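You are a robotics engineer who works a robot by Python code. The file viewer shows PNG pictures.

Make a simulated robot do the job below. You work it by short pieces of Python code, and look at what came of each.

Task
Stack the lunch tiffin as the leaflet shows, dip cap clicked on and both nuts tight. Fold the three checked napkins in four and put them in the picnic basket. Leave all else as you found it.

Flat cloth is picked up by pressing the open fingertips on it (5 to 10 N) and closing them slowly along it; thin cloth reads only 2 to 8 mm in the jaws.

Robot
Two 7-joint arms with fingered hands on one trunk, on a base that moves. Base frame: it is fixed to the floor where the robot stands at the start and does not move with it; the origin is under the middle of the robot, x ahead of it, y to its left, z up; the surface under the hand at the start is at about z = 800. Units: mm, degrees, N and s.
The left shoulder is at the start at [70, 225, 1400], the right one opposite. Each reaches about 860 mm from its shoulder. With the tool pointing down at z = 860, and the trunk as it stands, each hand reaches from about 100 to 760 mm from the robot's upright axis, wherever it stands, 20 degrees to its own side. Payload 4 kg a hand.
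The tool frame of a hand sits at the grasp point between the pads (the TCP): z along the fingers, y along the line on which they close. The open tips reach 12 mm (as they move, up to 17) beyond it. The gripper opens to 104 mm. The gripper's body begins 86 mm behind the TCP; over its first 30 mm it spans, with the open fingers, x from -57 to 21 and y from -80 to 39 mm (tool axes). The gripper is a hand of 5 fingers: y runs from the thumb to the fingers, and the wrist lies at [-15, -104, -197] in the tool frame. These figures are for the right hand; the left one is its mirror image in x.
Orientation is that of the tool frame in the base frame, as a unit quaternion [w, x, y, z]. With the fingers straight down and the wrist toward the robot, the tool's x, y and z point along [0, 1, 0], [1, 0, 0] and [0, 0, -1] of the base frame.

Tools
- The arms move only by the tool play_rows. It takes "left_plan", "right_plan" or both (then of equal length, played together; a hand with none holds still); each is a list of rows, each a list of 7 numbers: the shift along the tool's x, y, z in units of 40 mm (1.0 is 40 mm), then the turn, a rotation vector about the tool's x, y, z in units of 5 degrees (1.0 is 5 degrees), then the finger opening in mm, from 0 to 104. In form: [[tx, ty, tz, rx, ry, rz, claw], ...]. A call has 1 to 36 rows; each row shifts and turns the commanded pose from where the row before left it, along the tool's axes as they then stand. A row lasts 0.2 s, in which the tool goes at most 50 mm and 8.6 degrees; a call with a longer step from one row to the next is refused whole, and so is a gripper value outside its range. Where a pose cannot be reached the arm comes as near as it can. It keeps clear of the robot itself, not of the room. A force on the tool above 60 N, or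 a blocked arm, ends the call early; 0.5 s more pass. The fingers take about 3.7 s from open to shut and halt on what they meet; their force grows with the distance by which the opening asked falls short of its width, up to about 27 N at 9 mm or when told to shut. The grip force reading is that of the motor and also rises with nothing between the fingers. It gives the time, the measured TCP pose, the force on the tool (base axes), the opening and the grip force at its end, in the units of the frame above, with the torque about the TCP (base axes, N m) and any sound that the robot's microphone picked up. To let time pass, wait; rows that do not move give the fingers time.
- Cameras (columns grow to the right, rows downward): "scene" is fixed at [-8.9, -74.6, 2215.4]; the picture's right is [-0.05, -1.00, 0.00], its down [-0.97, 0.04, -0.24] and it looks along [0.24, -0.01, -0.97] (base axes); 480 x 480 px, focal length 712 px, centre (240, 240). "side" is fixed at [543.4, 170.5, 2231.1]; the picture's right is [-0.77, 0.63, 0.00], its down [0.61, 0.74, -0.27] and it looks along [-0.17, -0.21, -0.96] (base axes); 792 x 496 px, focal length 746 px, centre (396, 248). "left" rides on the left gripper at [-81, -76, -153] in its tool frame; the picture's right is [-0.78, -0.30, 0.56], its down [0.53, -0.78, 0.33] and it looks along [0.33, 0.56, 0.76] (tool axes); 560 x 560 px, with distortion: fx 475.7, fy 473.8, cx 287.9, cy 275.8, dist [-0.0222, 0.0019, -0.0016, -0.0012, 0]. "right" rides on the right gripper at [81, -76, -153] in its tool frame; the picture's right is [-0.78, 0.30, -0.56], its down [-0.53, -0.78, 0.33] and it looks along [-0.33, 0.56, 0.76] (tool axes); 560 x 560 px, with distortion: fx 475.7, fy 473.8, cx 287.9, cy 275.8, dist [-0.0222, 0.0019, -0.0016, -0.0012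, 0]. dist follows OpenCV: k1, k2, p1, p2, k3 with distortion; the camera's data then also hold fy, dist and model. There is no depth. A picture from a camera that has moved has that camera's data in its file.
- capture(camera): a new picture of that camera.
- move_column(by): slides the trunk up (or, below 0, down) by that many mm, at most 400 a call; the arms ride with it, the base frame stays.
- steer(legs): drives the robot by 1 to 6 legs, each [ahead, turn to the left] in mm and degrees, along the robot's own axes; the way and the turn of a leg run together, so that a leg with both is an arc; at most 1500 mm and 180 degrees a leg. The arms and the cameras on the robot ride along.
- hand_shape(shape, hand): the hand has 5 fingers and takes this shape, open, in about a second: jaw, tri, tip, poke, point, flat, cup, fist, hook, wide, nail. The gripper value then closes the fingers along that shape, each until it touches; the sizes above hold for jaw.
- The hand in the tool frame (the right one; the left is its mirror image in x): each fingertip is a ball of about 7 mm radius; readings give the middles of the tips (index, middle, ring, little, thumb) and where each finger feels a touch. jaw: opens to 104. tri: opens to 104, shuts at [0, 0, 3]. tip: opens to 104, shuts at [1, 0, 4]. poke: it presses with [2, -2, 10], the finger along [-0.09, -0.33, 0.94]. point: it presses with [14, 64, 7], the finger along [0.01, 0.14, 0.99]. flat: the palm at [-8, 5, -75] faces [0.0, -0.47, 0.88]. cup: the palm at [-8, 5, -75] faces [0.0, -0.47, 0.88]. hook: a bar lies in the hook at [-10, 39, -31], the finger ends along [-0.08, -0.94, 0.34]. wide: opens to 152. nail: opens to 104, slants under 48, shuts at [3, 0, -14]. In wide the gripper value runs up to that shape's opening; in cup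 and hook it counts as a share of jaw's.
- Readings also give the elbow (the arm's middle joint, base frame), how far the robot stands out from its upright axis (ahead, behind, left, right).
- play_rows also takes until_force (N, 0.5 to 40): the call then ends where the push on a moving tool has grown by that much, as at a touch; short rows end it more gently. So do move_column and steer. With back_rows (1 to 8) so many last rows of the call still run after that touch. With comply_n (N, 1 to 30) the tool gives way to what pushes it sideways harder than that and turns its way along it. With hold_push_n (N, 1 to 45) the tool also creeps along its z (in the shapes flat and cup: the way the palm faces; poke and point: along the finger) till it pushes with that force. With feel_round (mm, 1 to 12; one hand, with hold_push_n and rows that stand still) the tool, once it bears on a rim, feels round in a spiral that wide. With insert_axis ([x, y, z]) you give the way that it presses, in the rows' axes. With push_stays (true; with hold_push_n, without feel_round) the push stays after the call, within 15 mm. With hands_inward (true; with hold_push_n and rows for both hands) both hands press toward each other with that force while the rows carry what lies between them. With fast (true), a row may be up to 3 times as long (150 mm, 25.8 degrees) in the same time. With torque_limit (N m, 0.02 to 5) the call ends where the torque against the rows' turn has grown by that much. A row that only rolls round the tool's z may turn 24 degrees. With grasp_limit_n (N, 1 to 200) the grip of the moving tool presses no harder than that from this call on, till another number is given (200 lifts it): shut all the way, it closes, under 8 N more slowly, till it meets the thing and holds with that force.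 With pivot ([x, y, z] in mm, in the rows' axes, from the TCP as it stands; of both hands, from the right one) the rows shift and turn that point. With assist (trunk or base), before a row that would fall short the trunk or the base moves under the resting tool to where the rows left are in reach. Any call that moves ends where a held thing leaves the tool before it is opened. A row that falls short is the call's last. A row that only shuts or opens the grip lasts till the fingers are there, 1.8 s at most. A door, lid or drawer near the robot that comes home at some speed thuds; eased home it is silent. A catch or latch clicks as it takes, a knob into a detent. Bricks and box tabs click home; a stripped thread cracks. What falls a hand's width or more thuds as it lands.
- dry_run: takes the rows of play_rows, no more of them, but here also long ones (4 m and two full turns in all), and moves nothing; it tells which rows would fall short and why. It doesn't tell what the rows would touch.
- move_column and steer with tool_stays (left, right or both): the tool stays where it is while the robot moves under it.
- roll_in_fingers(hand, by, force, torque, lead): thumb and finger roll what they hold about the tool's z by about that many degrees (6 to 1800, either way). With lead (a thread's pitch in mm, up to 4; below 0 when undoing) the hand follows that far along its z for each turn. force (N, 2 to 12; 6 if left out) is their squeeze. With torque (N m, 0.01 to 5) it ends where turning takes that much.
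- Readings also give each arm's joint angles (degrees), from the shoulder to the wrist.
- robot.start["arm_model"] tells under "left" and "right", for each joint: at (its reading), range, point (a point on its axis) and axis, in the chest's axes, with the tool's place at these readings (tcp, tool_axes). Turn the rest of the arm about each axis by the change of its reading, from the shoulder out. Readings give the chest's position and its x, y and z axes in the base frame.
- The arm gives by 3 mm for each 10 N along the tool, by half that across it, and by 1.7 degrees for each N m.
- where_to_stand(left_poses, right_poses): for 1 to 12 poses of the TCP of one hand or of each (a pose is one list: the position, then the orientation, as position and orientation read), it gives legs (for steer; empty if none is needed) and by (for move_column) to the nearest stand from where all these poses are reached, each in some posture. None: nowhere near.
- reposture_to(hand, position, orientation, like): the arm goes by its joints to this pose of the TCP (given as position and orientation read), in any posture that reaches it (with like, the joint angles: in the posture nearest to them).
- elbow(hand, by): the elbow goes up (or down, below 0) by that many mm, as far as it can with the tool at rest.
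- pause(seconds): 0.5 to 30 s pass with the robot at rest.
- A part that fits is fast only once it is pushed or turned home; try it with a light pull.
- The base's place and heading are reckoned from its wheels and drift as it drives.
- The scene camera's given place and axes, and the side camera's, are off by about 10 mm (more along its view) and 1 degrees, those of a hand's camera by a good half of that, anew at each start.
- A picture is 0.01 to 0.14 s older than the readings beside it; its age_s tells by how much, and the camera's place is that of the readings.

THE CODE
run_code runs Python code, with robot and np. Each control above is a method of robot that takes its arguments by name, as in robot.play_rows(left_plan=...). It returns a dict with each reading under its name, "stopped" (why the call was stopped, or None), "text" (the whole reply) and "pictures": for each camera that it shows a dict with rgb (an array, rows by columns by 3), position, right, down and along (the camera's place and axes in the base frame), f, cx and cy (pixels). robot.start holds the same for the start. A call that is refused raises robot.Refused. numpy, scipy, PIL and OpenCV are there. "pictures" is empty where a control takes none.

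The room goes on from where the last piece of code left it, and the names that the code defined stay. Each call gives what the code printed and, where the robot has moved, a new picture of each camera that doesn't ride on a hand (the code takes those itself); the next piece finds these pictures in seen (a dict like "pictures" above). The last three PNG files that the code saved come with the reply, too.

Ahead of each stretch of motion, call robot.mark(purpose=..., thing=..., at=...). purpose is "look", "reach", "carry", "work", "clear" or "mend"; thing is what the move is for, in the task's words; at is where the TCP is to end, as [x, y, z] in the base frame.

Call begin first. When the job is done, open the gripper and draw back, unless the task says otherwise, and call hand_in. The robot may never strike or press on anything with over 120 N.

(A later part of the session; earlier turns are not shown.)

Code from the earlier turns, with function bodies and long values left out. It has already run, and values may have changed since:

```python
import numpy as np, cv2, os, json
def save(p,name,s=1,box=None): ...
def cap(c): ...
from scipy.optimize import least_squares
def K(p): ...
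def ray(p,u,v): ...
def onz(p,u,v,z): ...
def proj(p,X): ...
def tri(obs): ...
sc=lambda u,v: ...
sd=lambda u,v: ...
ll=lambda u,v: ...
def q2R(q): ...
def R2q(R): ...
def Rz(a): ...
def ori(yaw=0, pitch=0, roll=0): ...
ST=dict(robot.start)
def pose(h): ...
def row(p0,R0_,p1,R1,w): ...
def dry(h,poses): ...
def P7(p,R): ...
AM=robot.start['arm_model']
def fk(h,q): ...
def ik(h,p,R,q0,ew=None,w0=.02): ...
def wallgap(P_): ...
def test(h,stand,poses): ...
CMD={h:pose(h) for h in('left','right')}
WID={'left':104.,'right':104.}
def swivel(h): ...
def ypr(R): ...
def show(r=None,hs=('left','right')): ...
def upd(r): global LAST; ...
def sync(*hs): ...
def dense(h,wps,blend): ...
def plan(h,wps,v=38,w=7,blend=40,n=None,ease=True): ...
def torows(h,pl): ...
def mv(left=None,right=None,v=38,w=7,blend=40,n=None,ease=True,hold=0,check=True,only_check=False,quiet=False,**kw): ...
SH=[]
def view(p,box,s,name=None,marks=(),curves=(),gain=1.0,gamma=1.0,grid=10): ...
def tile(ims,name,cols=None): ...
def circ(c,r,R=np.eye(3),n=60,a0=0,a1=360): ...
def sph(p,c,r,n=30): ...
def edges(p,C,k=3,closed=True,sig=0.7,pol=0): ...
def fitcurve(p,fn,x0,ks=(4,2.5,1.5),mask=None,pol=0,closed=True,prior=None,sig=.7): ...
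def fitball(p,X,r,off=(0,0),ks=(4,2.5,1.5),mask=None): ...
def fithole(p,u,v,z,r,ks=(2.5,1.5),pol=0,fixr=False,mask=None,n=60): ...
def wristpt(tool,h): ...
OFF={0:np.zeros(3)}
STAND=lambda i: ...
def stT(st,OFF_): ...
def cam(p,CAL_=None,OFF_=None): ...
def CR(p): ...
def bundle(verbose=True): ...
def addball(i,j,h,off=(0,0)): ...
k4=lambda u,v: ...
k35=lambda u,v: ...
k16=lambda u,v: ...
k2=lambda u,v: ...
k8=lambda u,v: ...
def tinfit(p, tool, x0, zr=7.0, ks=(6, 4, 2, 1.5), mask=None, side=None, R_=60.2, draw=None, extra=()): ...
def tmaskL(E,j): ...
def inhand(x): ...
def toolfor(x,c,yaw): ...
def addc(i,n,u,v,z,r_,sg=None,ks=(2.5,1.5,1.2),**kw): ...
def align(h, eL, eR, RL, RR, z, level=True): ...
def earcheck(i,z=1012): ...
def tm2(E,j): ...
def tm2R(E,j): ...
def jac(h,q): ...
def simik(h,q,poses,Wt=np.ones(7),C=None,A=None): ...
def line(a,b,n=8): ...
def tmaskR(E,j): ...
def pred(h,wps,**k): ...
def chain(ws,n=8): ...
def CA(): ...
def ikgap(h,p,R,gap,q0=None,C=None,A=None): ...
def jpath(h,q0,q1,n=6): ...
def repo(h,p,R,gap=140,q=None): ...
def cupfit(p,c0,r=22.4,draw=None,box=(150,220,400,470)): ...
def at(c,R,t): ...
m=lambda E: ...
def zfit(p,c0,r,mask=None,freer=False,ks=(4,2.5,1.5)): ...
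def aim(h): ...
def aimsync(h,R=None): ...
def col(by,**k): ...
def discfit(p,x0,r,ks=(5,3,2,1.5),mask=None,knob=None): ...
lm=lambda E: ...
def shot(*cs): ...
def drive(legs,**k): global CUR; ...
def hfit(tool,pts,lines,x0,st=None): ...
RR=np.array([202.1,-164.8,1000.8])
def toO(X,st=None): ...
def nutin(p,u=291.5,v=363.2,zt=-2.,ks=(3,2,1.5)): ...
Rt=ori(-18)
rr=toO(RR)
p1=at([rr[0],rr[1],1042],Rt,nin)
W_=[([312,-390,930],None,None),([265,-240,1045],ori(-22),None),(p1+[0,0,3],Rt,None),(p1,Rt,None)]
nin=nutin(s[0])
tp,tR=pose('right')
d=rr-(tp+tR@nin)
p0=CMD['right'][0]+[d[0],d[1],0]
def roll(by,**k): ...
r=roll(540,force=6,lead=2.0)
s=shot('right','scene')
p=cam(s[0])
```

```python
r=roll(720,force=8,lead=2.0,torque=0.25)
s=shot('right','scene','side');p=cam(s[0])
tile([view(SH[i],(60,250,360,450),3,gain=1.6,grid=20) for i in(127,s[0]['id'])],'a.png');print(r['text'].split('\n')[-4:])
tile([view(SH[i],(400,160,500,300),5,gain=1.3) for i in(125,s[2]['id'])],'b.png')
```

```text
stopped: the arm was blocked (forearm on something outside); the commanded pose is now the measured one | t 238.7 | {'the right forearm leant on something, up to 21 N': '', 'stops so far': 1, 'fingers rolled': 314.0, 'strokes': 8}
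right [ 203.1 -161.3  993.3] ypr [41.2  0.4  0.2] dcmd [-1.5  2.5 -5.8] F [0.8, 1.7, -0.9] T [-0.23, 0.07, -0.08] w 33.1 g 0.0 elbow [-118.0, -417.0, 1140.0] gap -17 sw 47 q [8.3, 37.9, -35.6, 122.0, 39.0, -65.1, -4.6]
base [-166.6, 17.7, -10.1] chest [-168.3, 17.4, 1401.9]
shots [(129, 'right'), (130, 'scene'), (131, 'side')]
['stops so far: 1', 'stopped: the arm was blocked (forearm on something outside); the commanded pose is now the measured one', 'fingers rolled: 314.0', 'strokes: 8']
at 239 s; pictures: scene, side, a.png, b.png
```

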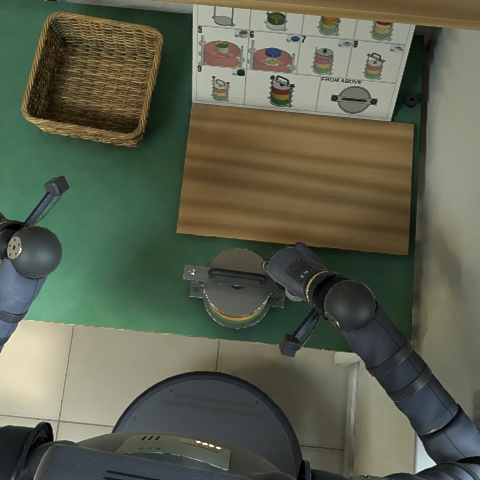

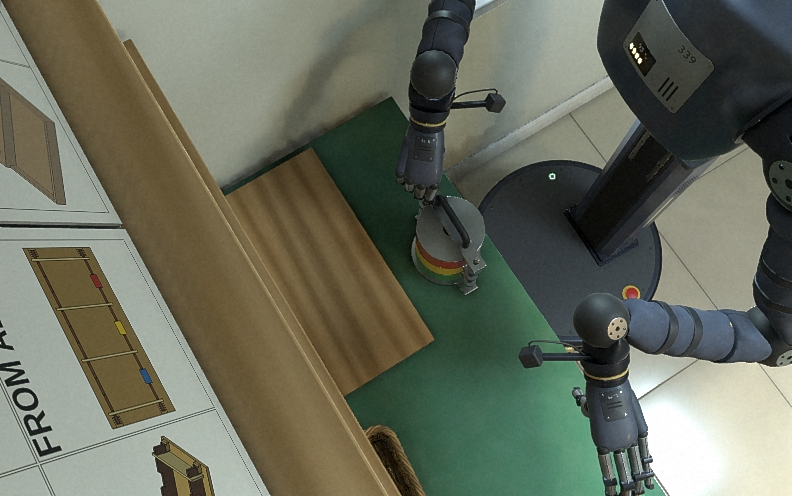

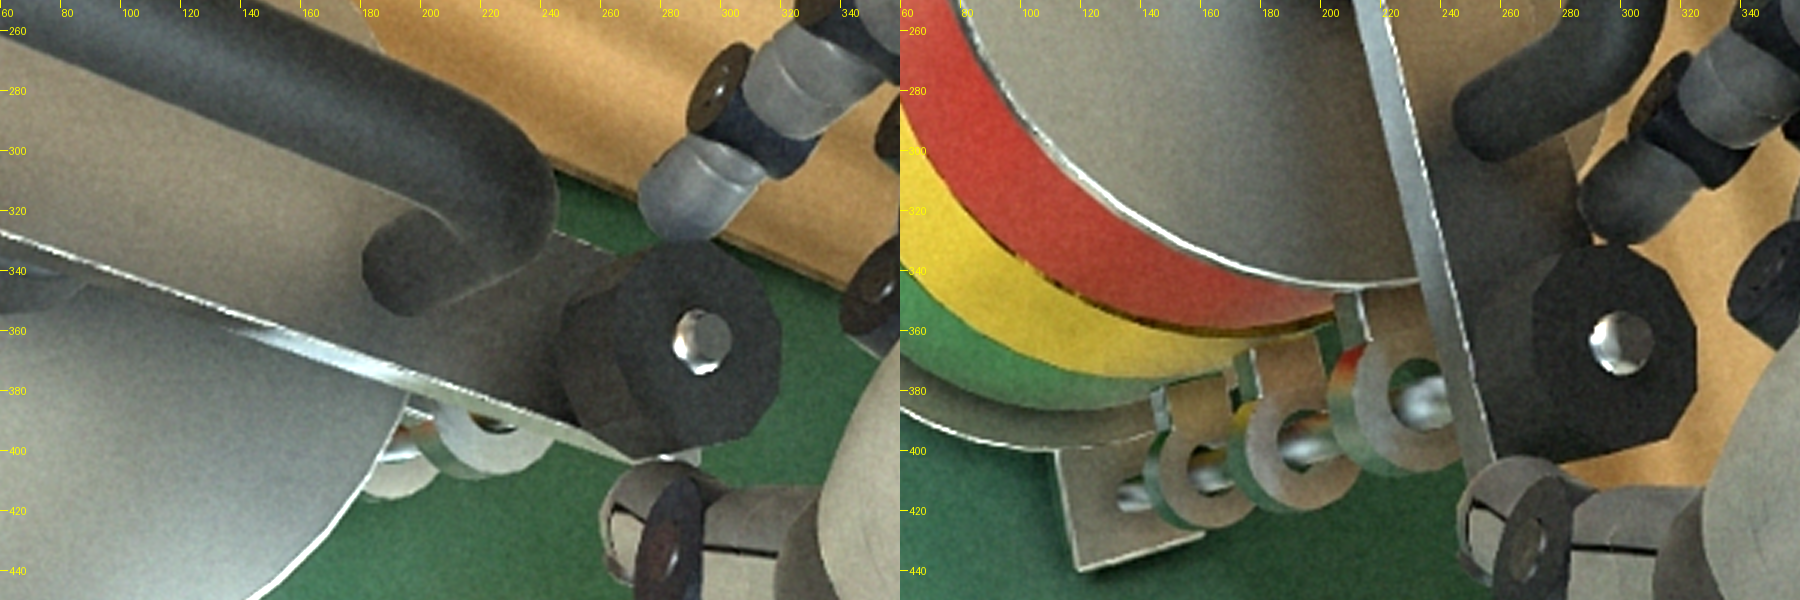

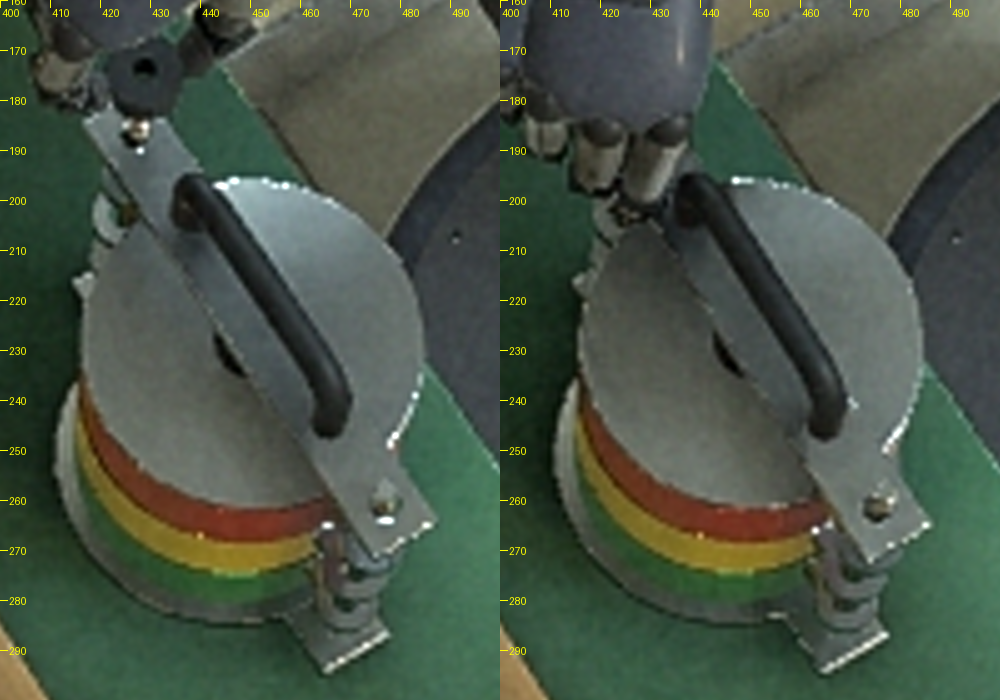

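```python
print(r['text'])
tile([view(SH[i],(235,315,335,415),8,gain=2.0,gamma=.8,grid=10) for i in(127,129)],'a.png')
tp,tR=pose('right');sync('right')
pred('right',[(tp,ori(-18),None)])
tile([view(SH[i],(175,240,300,335),6,gain=1.3) for i in(119,130)],'b.png')
view(SH[130],(380,340,480,480),6,'c.png',gain=1.2)
```

```text
time_s: 238.7
left_position: [305.5, 332.6, 1081.2]
left_orientation: [0.042, 0.236, 0.959, 0.152]
left_wrist_force: [1.2, 1.1, 3.0]
left_ft_torque: [-0.34, 0.37, -0.16]
left_width: 148.2
left_grip_force: 0.1
left_shape: wide
left_fingertips: [[-5.4, 80.3, -13.3], [11.2, 80.6, -11.2], [27.6, 80.5, -14.4], [44.9, 77.4, -37.4], [0.7, -81.4, -13.0]]
left_joint angles: [1.7, 29.8, -14.3, 126.6, -28.8, -115.1, 74.8]
left_elbow: [-4.0, 378.0, 1114.0]
right_position: [203.1, -161.3, 993.3]
right_orientation: [0.003, 0.413, 0.911, 0.002]
right_wrist_force: [0.8, 1.7, -0.9]
right_ft_torque: [-0.23, 0.07, -0.08]
right_width: 33.1
right_grip_force: 0.0
right_shape: tip
right_fingertips: [[0.3, 24.0, 4.2], [-7.3, -3.4, -47.3], [-24.4, -6.9, -56.3], [-35.4, -7.9, -61.4], [-1.2, -25.5, 2.3]]
right_joint angles: [8.3, 37.9, -35.6, 122.0, 39.0, -65.1, -4.6]
right_elbow: [-118.0, -417.0, 1140.0]
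the right forearm leant on something, up to 21 N
trunk travel left (down, up): [-897.0, 43.0]
robot x, y, heading: [-166.6, 17.7, -10.1]
stands out: [460.0, 270.0, 480.0, 500.0]
chest position: [-168.3, 17.4, 1401.9]
chest axes: [[0.9847, -0.174, 0.0005], [0.174, 0.9847, -0.0004], [-0.0004, 0.0005, 1.0]]
stops so far: 1
stopped: the arm was blocked (forearm on something outside); the commanded pose is now the measured one
fingers rolled: 314.0
strokes: 8
pred gaps [-13, -5, 6, 19, 33, 48, 64, 81, 98, 110, 116] end q [ -4.4  13.  -33.  126.  -16.5 -87.7  41. ] elbow [-157.3 -277.6 1077.8]
at 239 s; pictures: a.png, b.png, c.png
```

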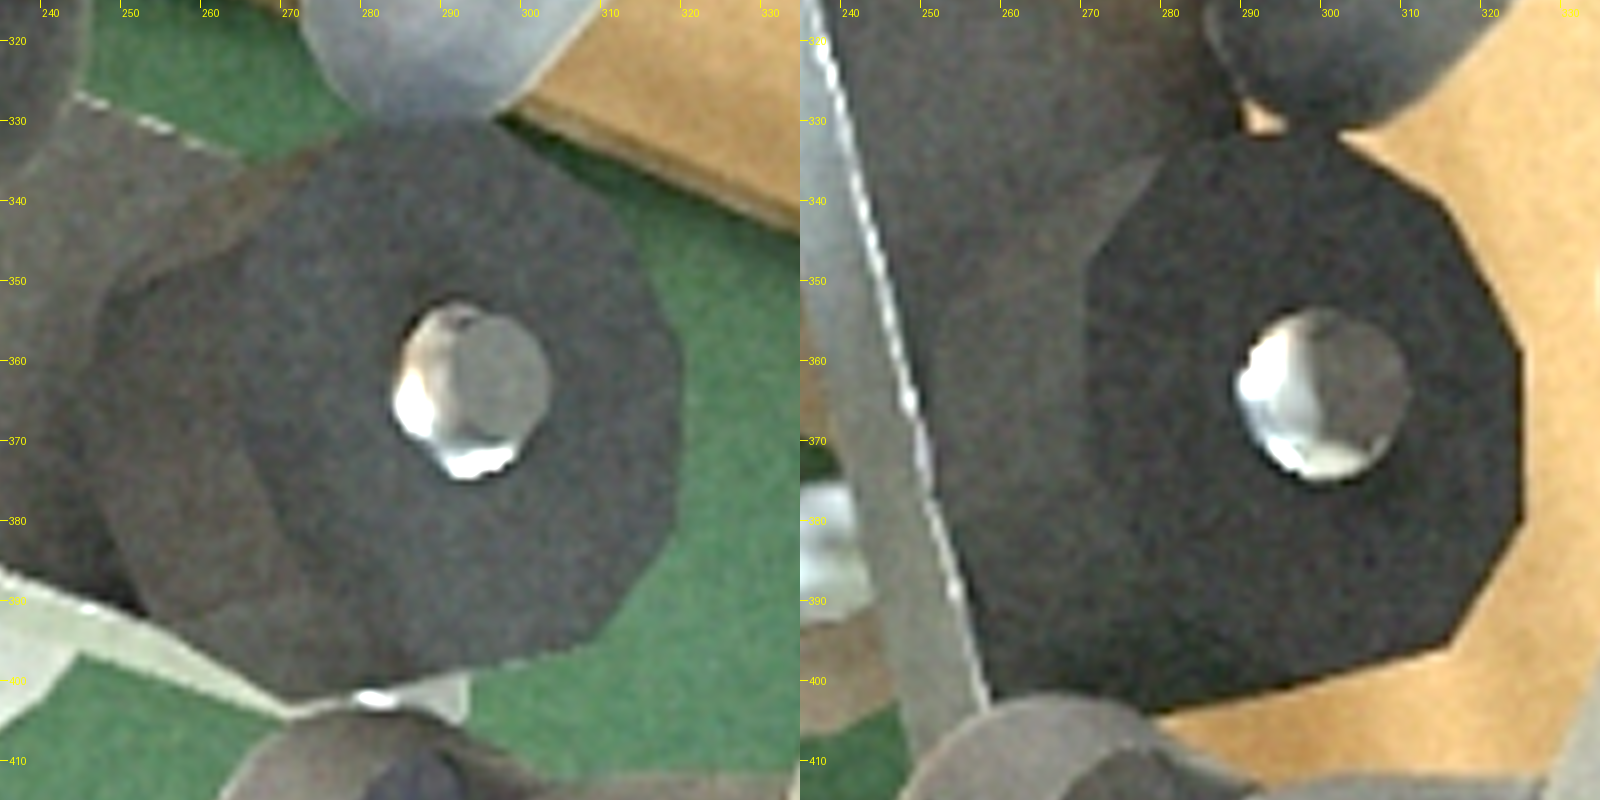

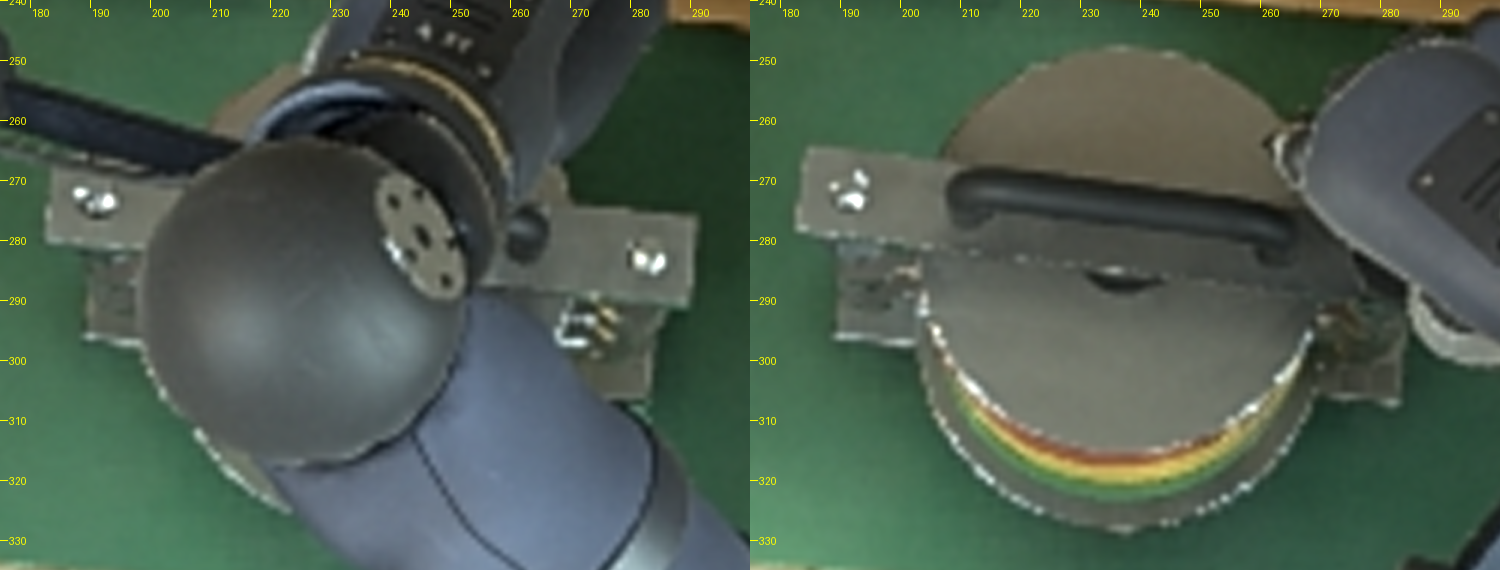

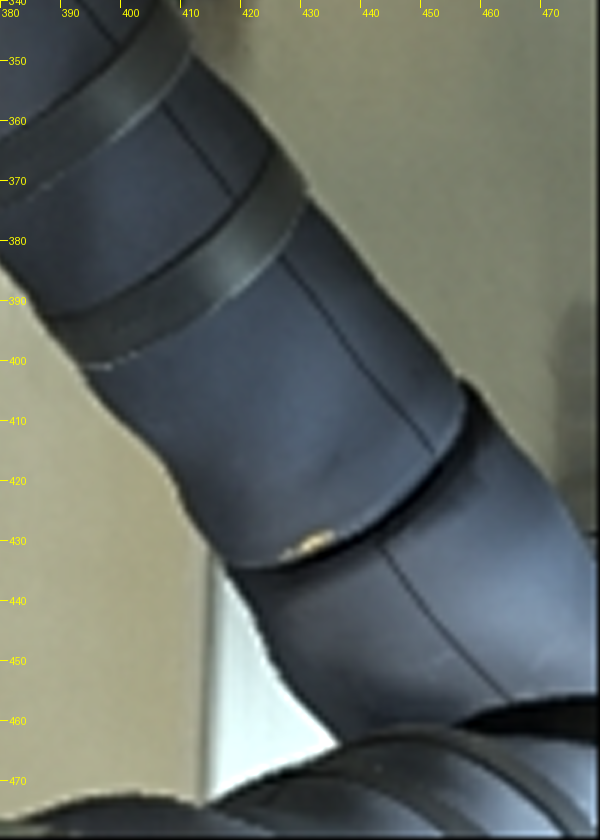

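```python
def nutpos(p,u,v,z):
    return toO(onz(cam(p),u,v,z),STAND(p['id']))
nc=nutpos(SH[129],304.5,362.5,1000.8);print(nc,rr)
def arc(c,z,y0,y1,w,step=6,off=(0,-1.,0)):
    n=max(1,int(np.ceil(abs(y1-y0)/step)));return [(np.array([c[0],c[1],z])-ori(y)@np.array(off),ori(y),w) for y in np.linspace(y0,y1,n+1)[1:]]
robot.mark(purpose='mend',thing='first nut (forearm off the wall)',at=[float(nc[0]),float(nc[1]),994])
WID['right']=36
mv(right=arc(nc,994.3,41,14,38),blend=0,w=5)
robot.mark(purpose='work',thing='first nut',at=[float(nc[0]),float(nc[1]),994])
mv(right=[(None,None,10)],hold=4,grasp_limit_n=27);print(ST['right_fingertips'])
s0=shot('right','scene');view(s0[0],(235,315,335,415),8,'a.png',gain=2,gamma=.8)
```

```text
[ 203.3 -163.6 1000.8] [ 203.3 -163.3 1000.8]
stopped: None | t 240.6 | {"right joints allow a turn about the tool's z of": [80.0, -240.0], 'stops so far': 1}
right [ 204.8 -163.7  993.9] ypr [13.6 -0.2 -0.4] dcmd [ 0.6 -0.4 -0.4] F [0.7, 0.9, -0.9] T [-0.13, 0.12, -0.1] w 36.7 g 0.1 elbow [-144.0, -365.0, 1107.0] gap 31 sw 32 q [0.5, 28.3, -32.1, 126.6, 13.3, -74.4, 20.3]
base [-166.6, 17.7, -10.1] chest [-167.7, 16.9, 1401.9]
stopped: None | t 242.3 | {'left_mean force': [-0.23, 1.15, 1.68], 'right_mean force': [-0.32, 0.65, -1.38], 'right_touch': [[0.9, 11.8, 3.3], None, None, None, [0.6, -13.8, 2.5]], "right joints allow a turn about the tool's z of": [80.0, -240.0], 'stops so far': 1}
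right [ 204.3 -164.2  992.8] ypr [13.6 -0.2 -0.4] dcmd [ 0.1 -0.9 -1.5] F [-0.5, 0.2, -1.9] T [-0.1, 0.24, 0.04] w 20.7 g 26.9 elbow [-145.0, -365.0, 1107.0] gap 31 sw 32 q [0.4, 28.4, -32.2, 126.5, 13.2, -74.3, 20.2]
base [-166.6, 17.7, -10.1] chest [-167.7, 16.5, 1401.9]
[[-0.6, 16.7, 2.9], [-8.1, -3.2, -56.9], [-24.9, -6.0, -64.0], [-35.7, -6.1, -70.3], [1.1, -18.7, 2.3]]
shots [(132, 'right'), (133, 'scene')]
at 242 s; pictures: scene, side, a.png
```

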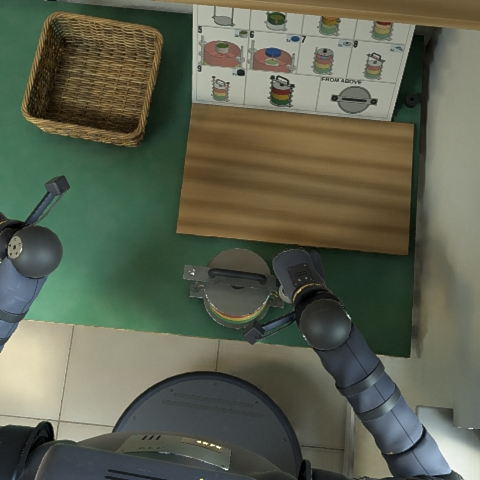

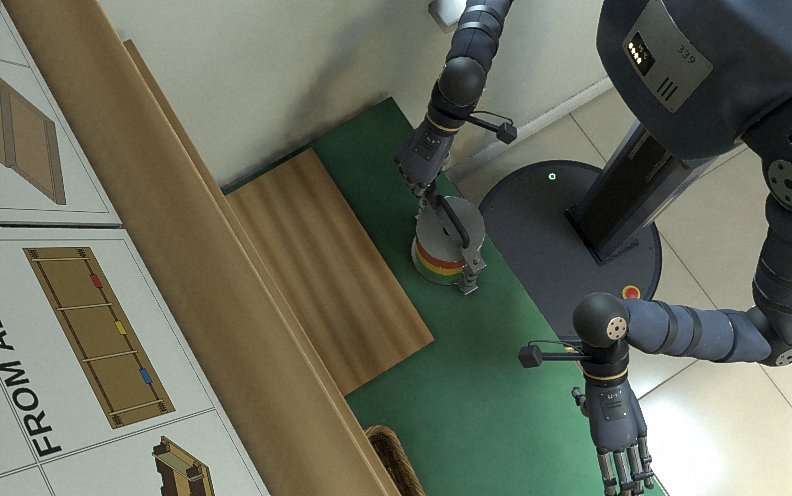

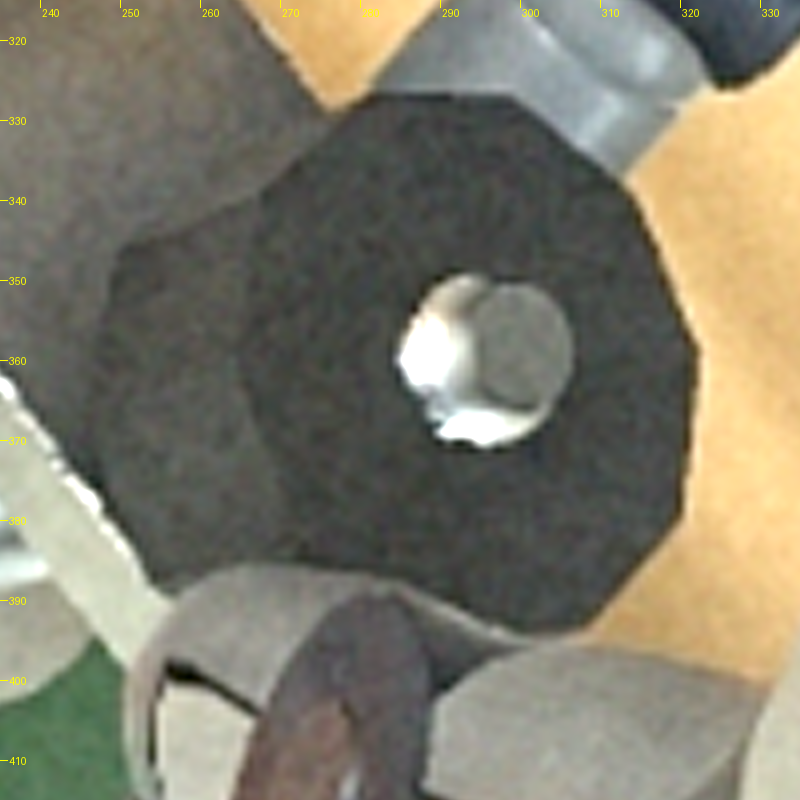

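```python
r=mv(right=arc(nc,994.3,14,-25,10),blend=0,w=3,ease=False,torque_limit=0.35)
s=shot('right','scene')
tile([view(p,(235,315,335,415),7,gain=2,gamma=.8) for p in(s0[0],s[0])],'a.png')
tile([view(p,(175,240,300,335),6,gain=1.3) for p in(s0[1],s[1])],'b.png');print(ST['right_fingertips'])
```

```text
stopped: stopped in row 11 (right hand): the torque grew by the amount asked; the commanded pose is now the measured one | t 245.2 | {'right_touch': [[-0.8, 11.9, 2.4], None, None, None, [-4.9, -14.9, 1.6]], "right joints allow a turn about the tool's z of": [50.0, -260.0], 'stops so far': 1, 'stopped in row 11 (right hand)': 'the torque grew by the amount asked; the commanded pose is now the measured one'}
right [ 205.6 -161.8  992.3] ypr [-13.6  -0.2  -0.6] dcmd [0. 0. 0.] F [-0.4, 5.6, -1.5] T [-0.26, -0.12, 0.41] w 20.1 g 26.8 elbow [-156.0, -292.0, 1080.0] gap 102 sw 14 q [-3.8, 15.3, -32.5, 126.3, -11.9, -85.5, 38.5]
base [-166.6, 17.7, -10.1] chest [-167.3, 17.3, 1401.9]
shots [(134, 'right'), (135, 'scene')]
[[1.2, 15.8, 2.3], [-8.3, -2.1, -59.0], [-24.5, -4.0, -65.9], [-37.3, -5.1, -69.8], [-6.5, -19.3, 1.7]]
at 245 s; pictures: scene, side, a.png, b.png
```

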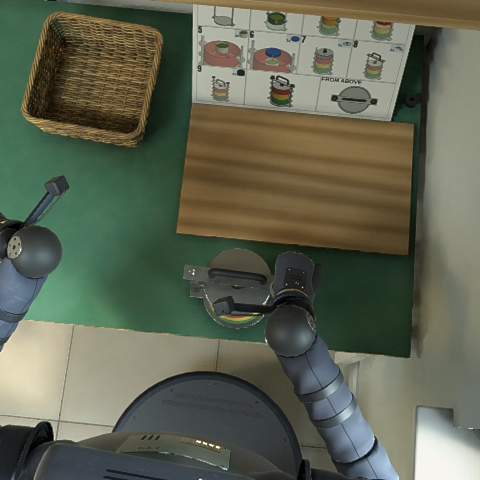

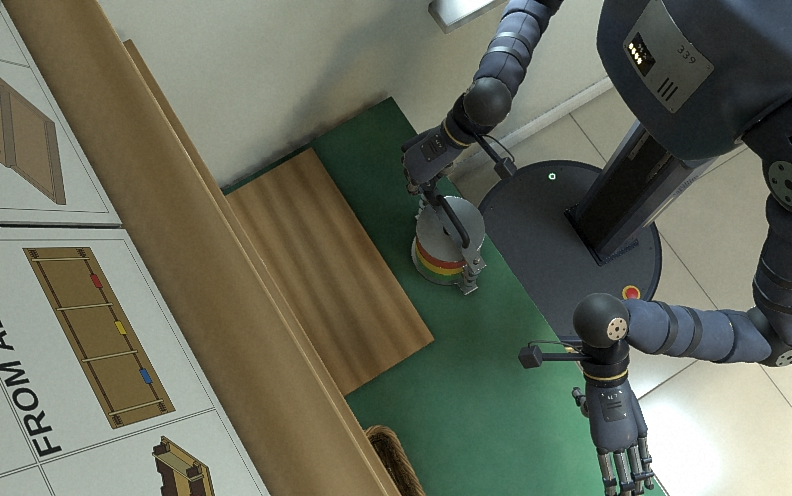

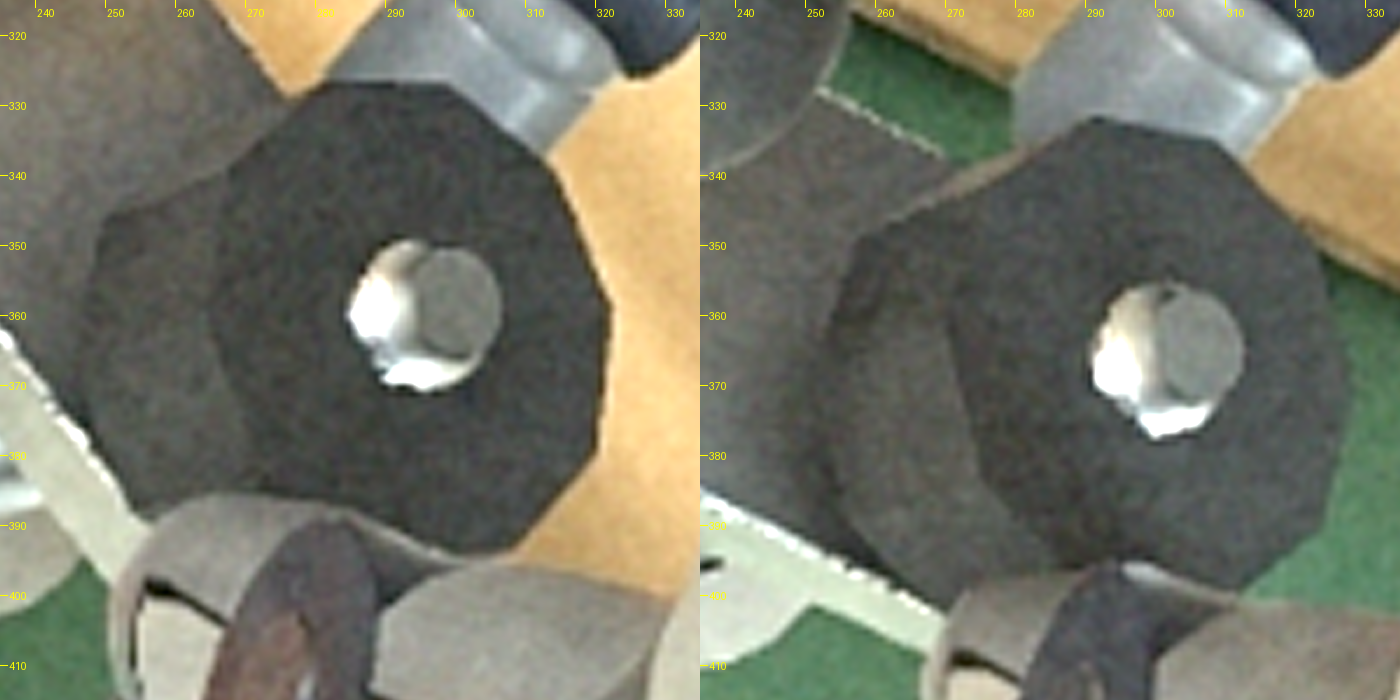

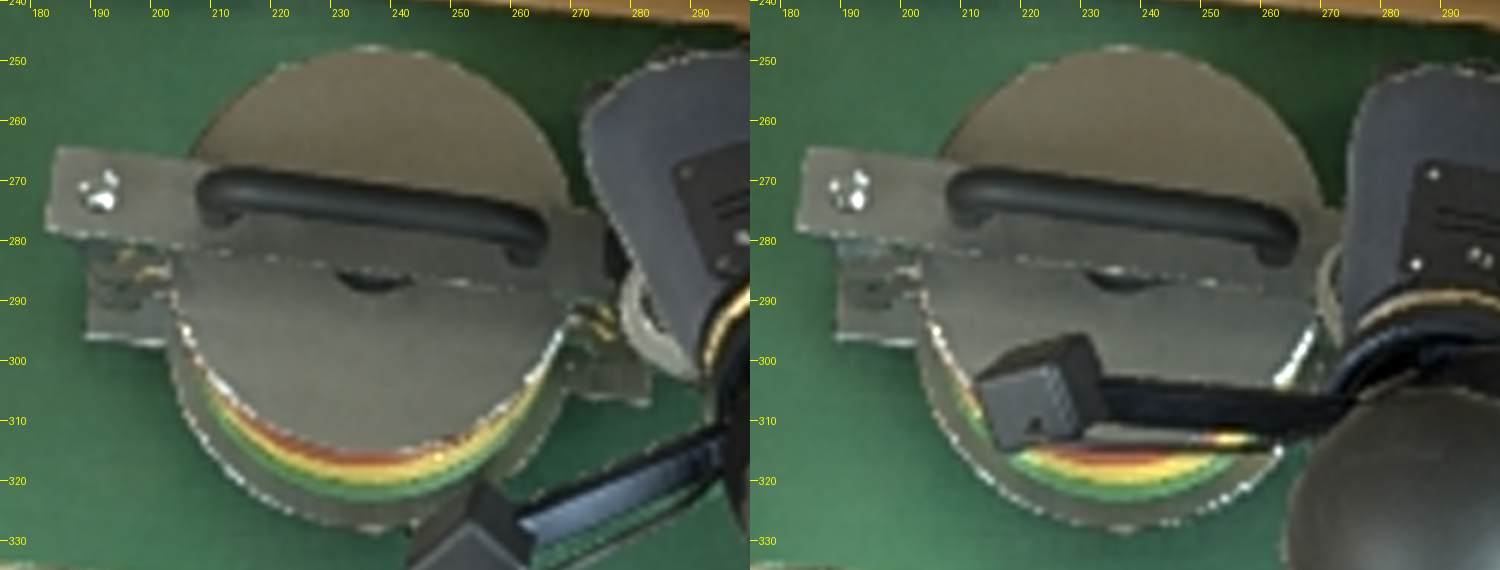

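```python
tile([view(SH[i],(130,280,340,430),4.3,gain=2,gamma=.8,grid=20) for i in(127,134)]+[view(SH[i],(180,270,390,420),4.3,gain=2,gamma=.8,grid=20) for i in(129,132)],'a.png',2)
p=cam(121)
for u,v in[(205.3,373.5),(211.5,357.5),(209,389.5),(222,404)]:
    print([round(float(np.linalg.norm(onz(p,u,v,z)[:2]-onz(p,246.4,372.2,822.)[:2])),1) for z in(806,808,810)])
for u,v in[(240,342.8),(271.5,376),(266,394),(256,345.5)]: print('top r',np.linalg.norm(onz(p,u,v,822)[:2]-onz(p,246.4,372.2,822.)[:2]))
```

```text
[13.0, 13.9, 14.8]
[13.4, 13.9, 14.4]
[12.5, 13.5, 14.5]
[13.2, 13.8, 14.4]
top r 13.835929547555503
top r 13.629337390878058
top r 13.956991163116838
top r 14.07530399976209
at 245 s; pictures: a.png
```

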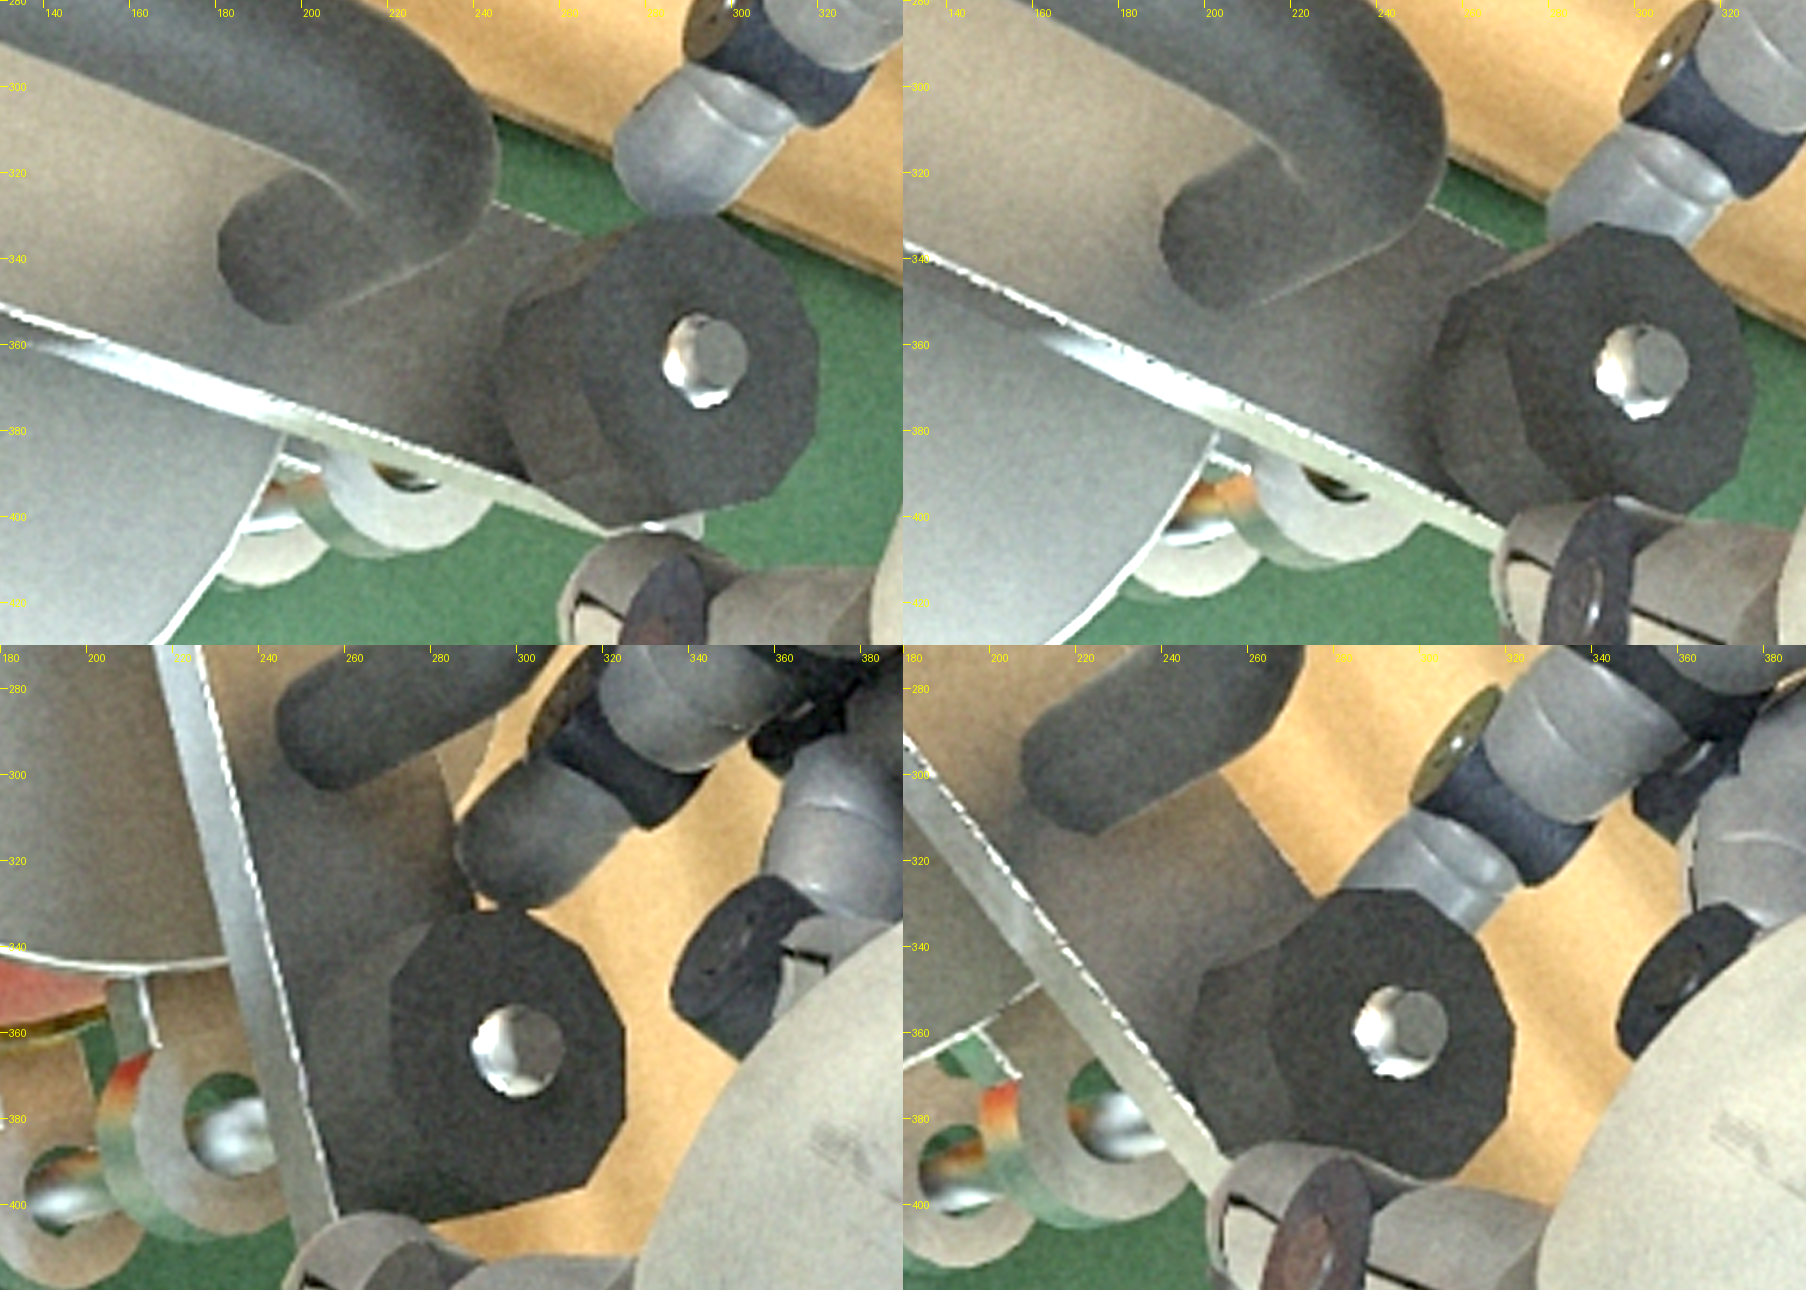

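```python
E={134:([(130,336.5),(268,403.3)],[(252,328),(269,337.5)],(306,365.8),(300,367.3)),129:([(226.3,270),(258,403)],[(282,296),(291,330)],(304.5,362.5),(298.3,364.5)),132:([(180,291),(252,388)],[(254.5,299.5),(276,329)],(299.7,358.3),(293.7,360))}
def f(x):
    z,off,yaw,tilt=x;e=[];d=np.array([-np.sin(np.radians(yaw)),np.cos(np.radians(yaw)),0]);n=np.array([d[1],-d[0],0])
    for i,(ne,fe,rt,ht) in E.items():
        p=cam(i);c=onz(p,*rt,1000.8)
        for L,sg in((ne,-13),(fe,13)):
            a,b=proj(p,[[c[0],c[1],z]+n*(off+sg)+d*t+[0,0,t*np.radians(tilt)] for t in(0,60)]);dd=(b-a)/np.linalg.norm(b-a)
            e+=[(u-a[0])*dd[1]-(v-a[1])*dd[0] for u,v in L]
    return e
s=least_squares(f,[982,0,-8.5,0]);print(s.x,s.fun,np.sqrt(np.diag(np.linalg.inv(s.jac.T@s.jac)))*.6)
for i,(ne,fe,rt,ht) in E.items():
    p=cam(i);c=onz(p,*rt,1000.8);zs=np.arange(990,1001,.1);print(i,'nut top',zs[np.argmin([np.linalg.norm(proj(p,[c[0],c[1],z])[0]-ht) for z in zs])])
```

```text
[982.   -0.4 -10.3  -1. ] [ 0.1 -0.1 -0.1  0.1 -0.7 -1.   0.5  0.4 -0.1  1.  -0.2  0.2] [0.9 0.5 0.8 1.6]
134 nut top 996.9000000000016
129 nut top 996.7000000000015
132 nut top 996.8000000000015
at 245 s; pictures: none, as the robot has not moved
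```

```python
show()
```

```text
left [ 306.1  332.6 1080.9] ypr [62.3 18.1  0.4] dcmd [-0.4  0.4  0. ] F [-0.2, 1.2, 1.8] T [-0.3, 0.18, -0.3] w 148.2 g 0.1 elbow [-4.0, 378.0, 1114.0] gap 785 sw 35 q [1.7, 29.8, -14.3, 126.6, -28.8, -115.1, 74.8]
right [ 205.6 -161.8  992.3] ypr [-13.6  -0.2  -0.6] dcmd [0. 0. 0.] F [-0.4, 5.6, -1.5] T [-0.26, -0.12, 0.41] w 20.1 g 26.8 elbow [-156.0, -292.0, 1080.0] gap 102 sw 14 q [-3.8, 15.3, -32.5, 126.3, -11.9, -85.5, 38.5]
base [-166.6, 17.7, -10.1] chest [-167.3, 17.3, 1401.9]
at 245 s; pictures: none, as the robot has not moved
```

```python
r=shot('scene','side','left')
print(len(SH))
save(SH[-3] if isinstance(SH,list) else SH[max(SH)-2],'a.png',2)
save(SH[-2] if isinstance(SH,list) else SH[max(SH)-1],'b.png',1.5)
save(SH[56],'c.png',1.6)
```

```text
shots [(136, 'scene'), (137, 'side'), (138, 'left')]
139
at 245 s; pictures: a.png, b.png, c.png
```

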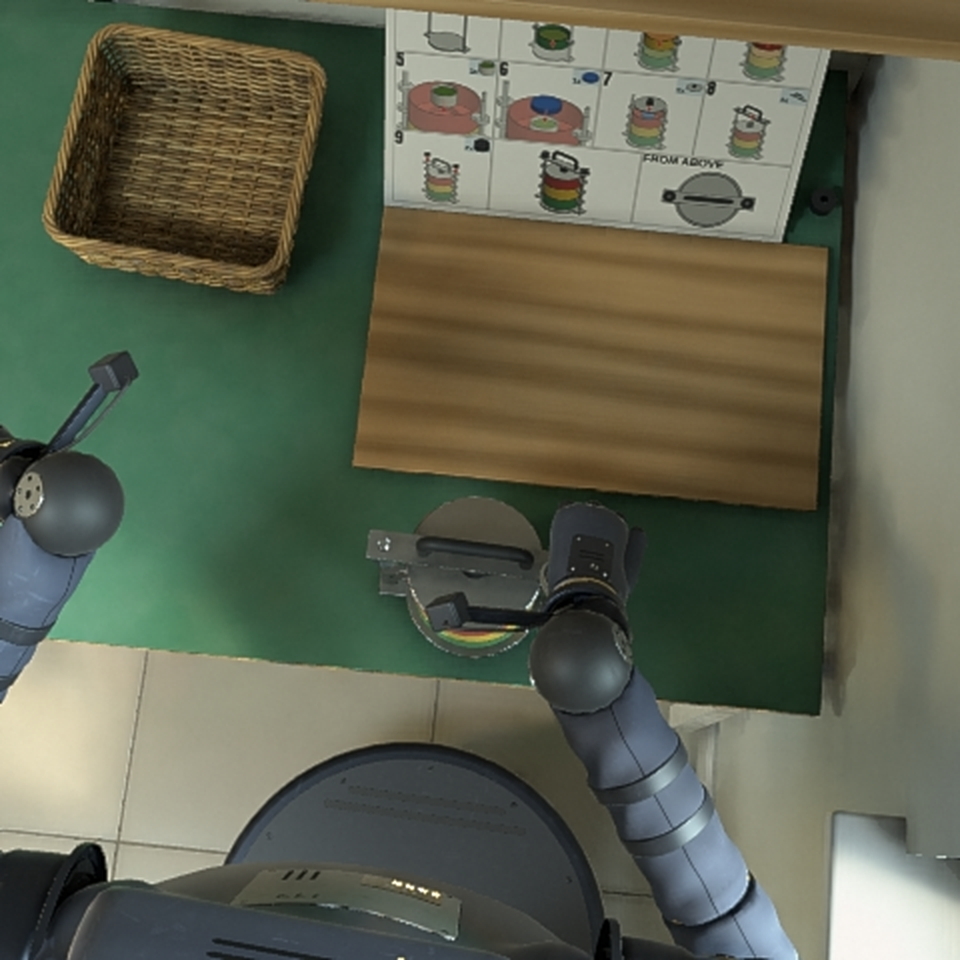

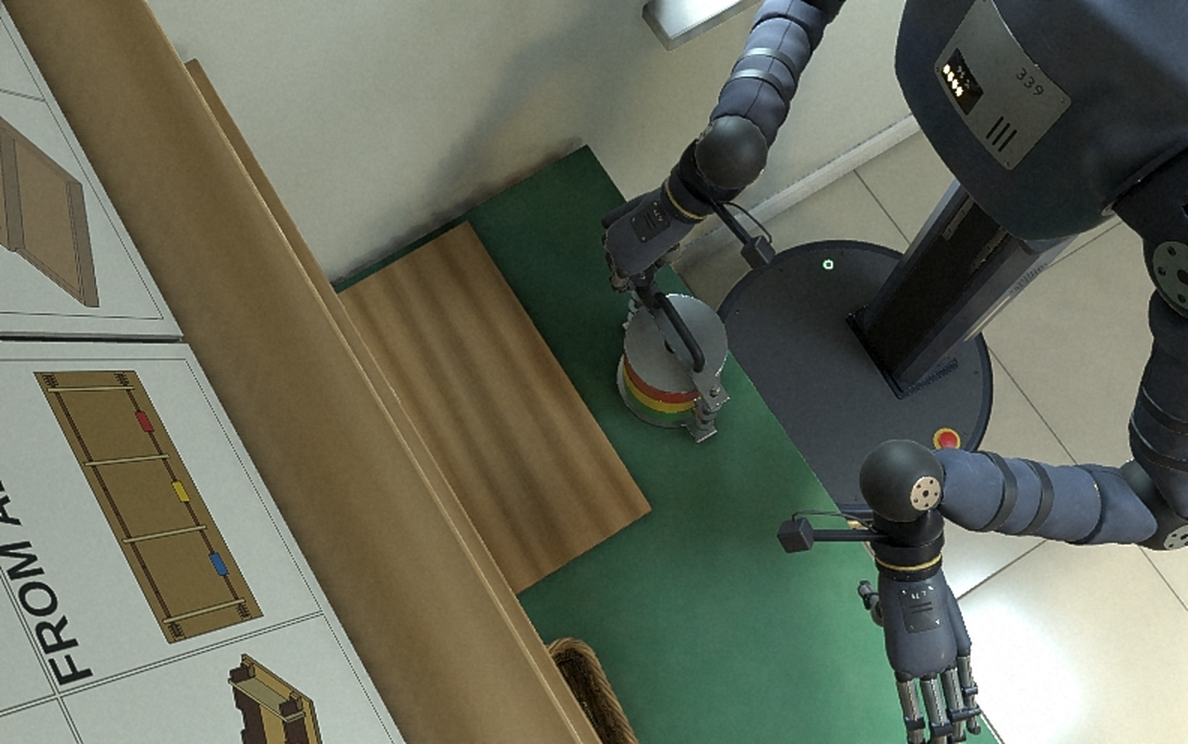

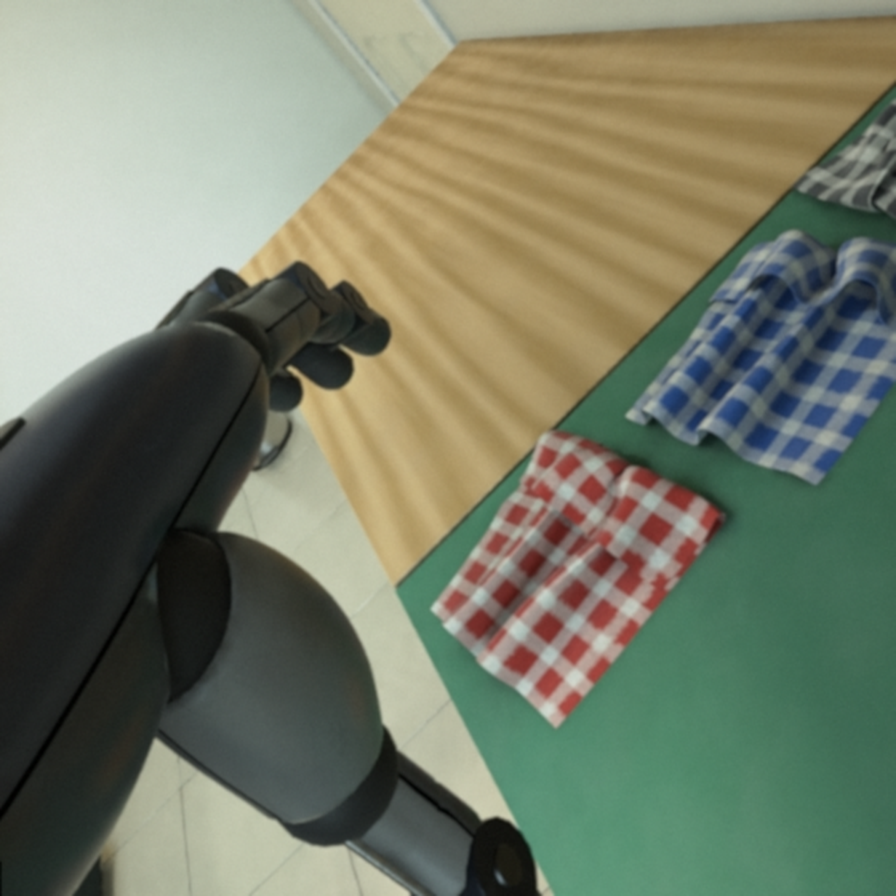

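```python
N2=np.array([614.8,-469,814.])
p0,R0=pose('right')
up=[(p0+[0,0,70],R0,56)]
o=simik('right',ST['right_joint angles'],plan('right',up))
print([round(wallgap(e)) for q,e in o],o[-1])
C,A=CA()
for d in (170,200,230):
    hd=np.radians(ST['robot x, y, heading'][2]);dv=d*np.array([np.cos(hd),np.sin(hd),0])
    q=o[-1][0];C1=C+dv
    sv=CMD['right'];CMD['right']=(p0+[0,0,70]+dv,R0)
    for rl in (18,):
      for yw in (-8,-18):
        Rn=ori(yw,0,rl)
        pl=plan('right',[(N2+Rn@[0,0,-90],Rn,56),(N2,Rn,56)])
        oo=simik('right',q,pl,C=C1,A=A)
        print(d,yw,[round(wallgap(e)) for q_,e in oo],oo[-1][0].round(0),oo[-1][1].round(0))
    CMD['right']=sv
print(AM['right']['range'])
```

```text
[104, 109, 115, 117] (array([   2.6,   12.4,  -31.5,  134.6,   -9.7, -100.1,   34.4]), array([-116.9, -281.6, 1078.7]))
170 -8 [102, 92, 81, 73, 66, 62, 60, 60, 63, 69, 79, 93, 117, 109] [ 45.  11. -28.  18.   1. -24.  13.] [ 259. -339. 1182.]
170 -18 [104, 96, 88, 82, 78, 75, 73, 74, 76, 81, 89, 100, 114, 177, 127] [ 43.   6. -10.  21. -19. -30.  20.] [ 258. -320. 1175.]
200 -8 [100, 89, 78, 69, 62, 56, 53, 52, 53, 57, 63, 72, 81, 88] [ 36.  14. -27.  32.   0. -30.  15.] [ 249. -359. 1154.]
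200 -18 [102, 93, 84, 77, 72, 68, 67, 67, 70, 75, 82, 90, 98, 104] [ 39.  11. -26.  28. -11. -34.  31.] [ 264. -345. 1160.]
230 -8 [98, 85, 73, 62, 54, 48, 45, 43, 44, 49, 56, 63, 67] [ 28.  18. -26.  47.  -0. -36.  17.] [ 235. -378. 1132.]
230 -18 [99, 89, 79, 71, 65, 62, 60, 60, 63, 67, 73, 79, 82] [ 30.  15. -25.  44. -10. -41.  30.] [ 248. -364. 1133.]
[[-66.0, 170.0], [-23.0, 147.0], [-147.0, 147.0], [2.0, 144.0], [-164.0, 164.0], [-115.0, 115.0], [-172.0, 172.0]]
at 245 s; pictures: none, as the robot has not moved
```

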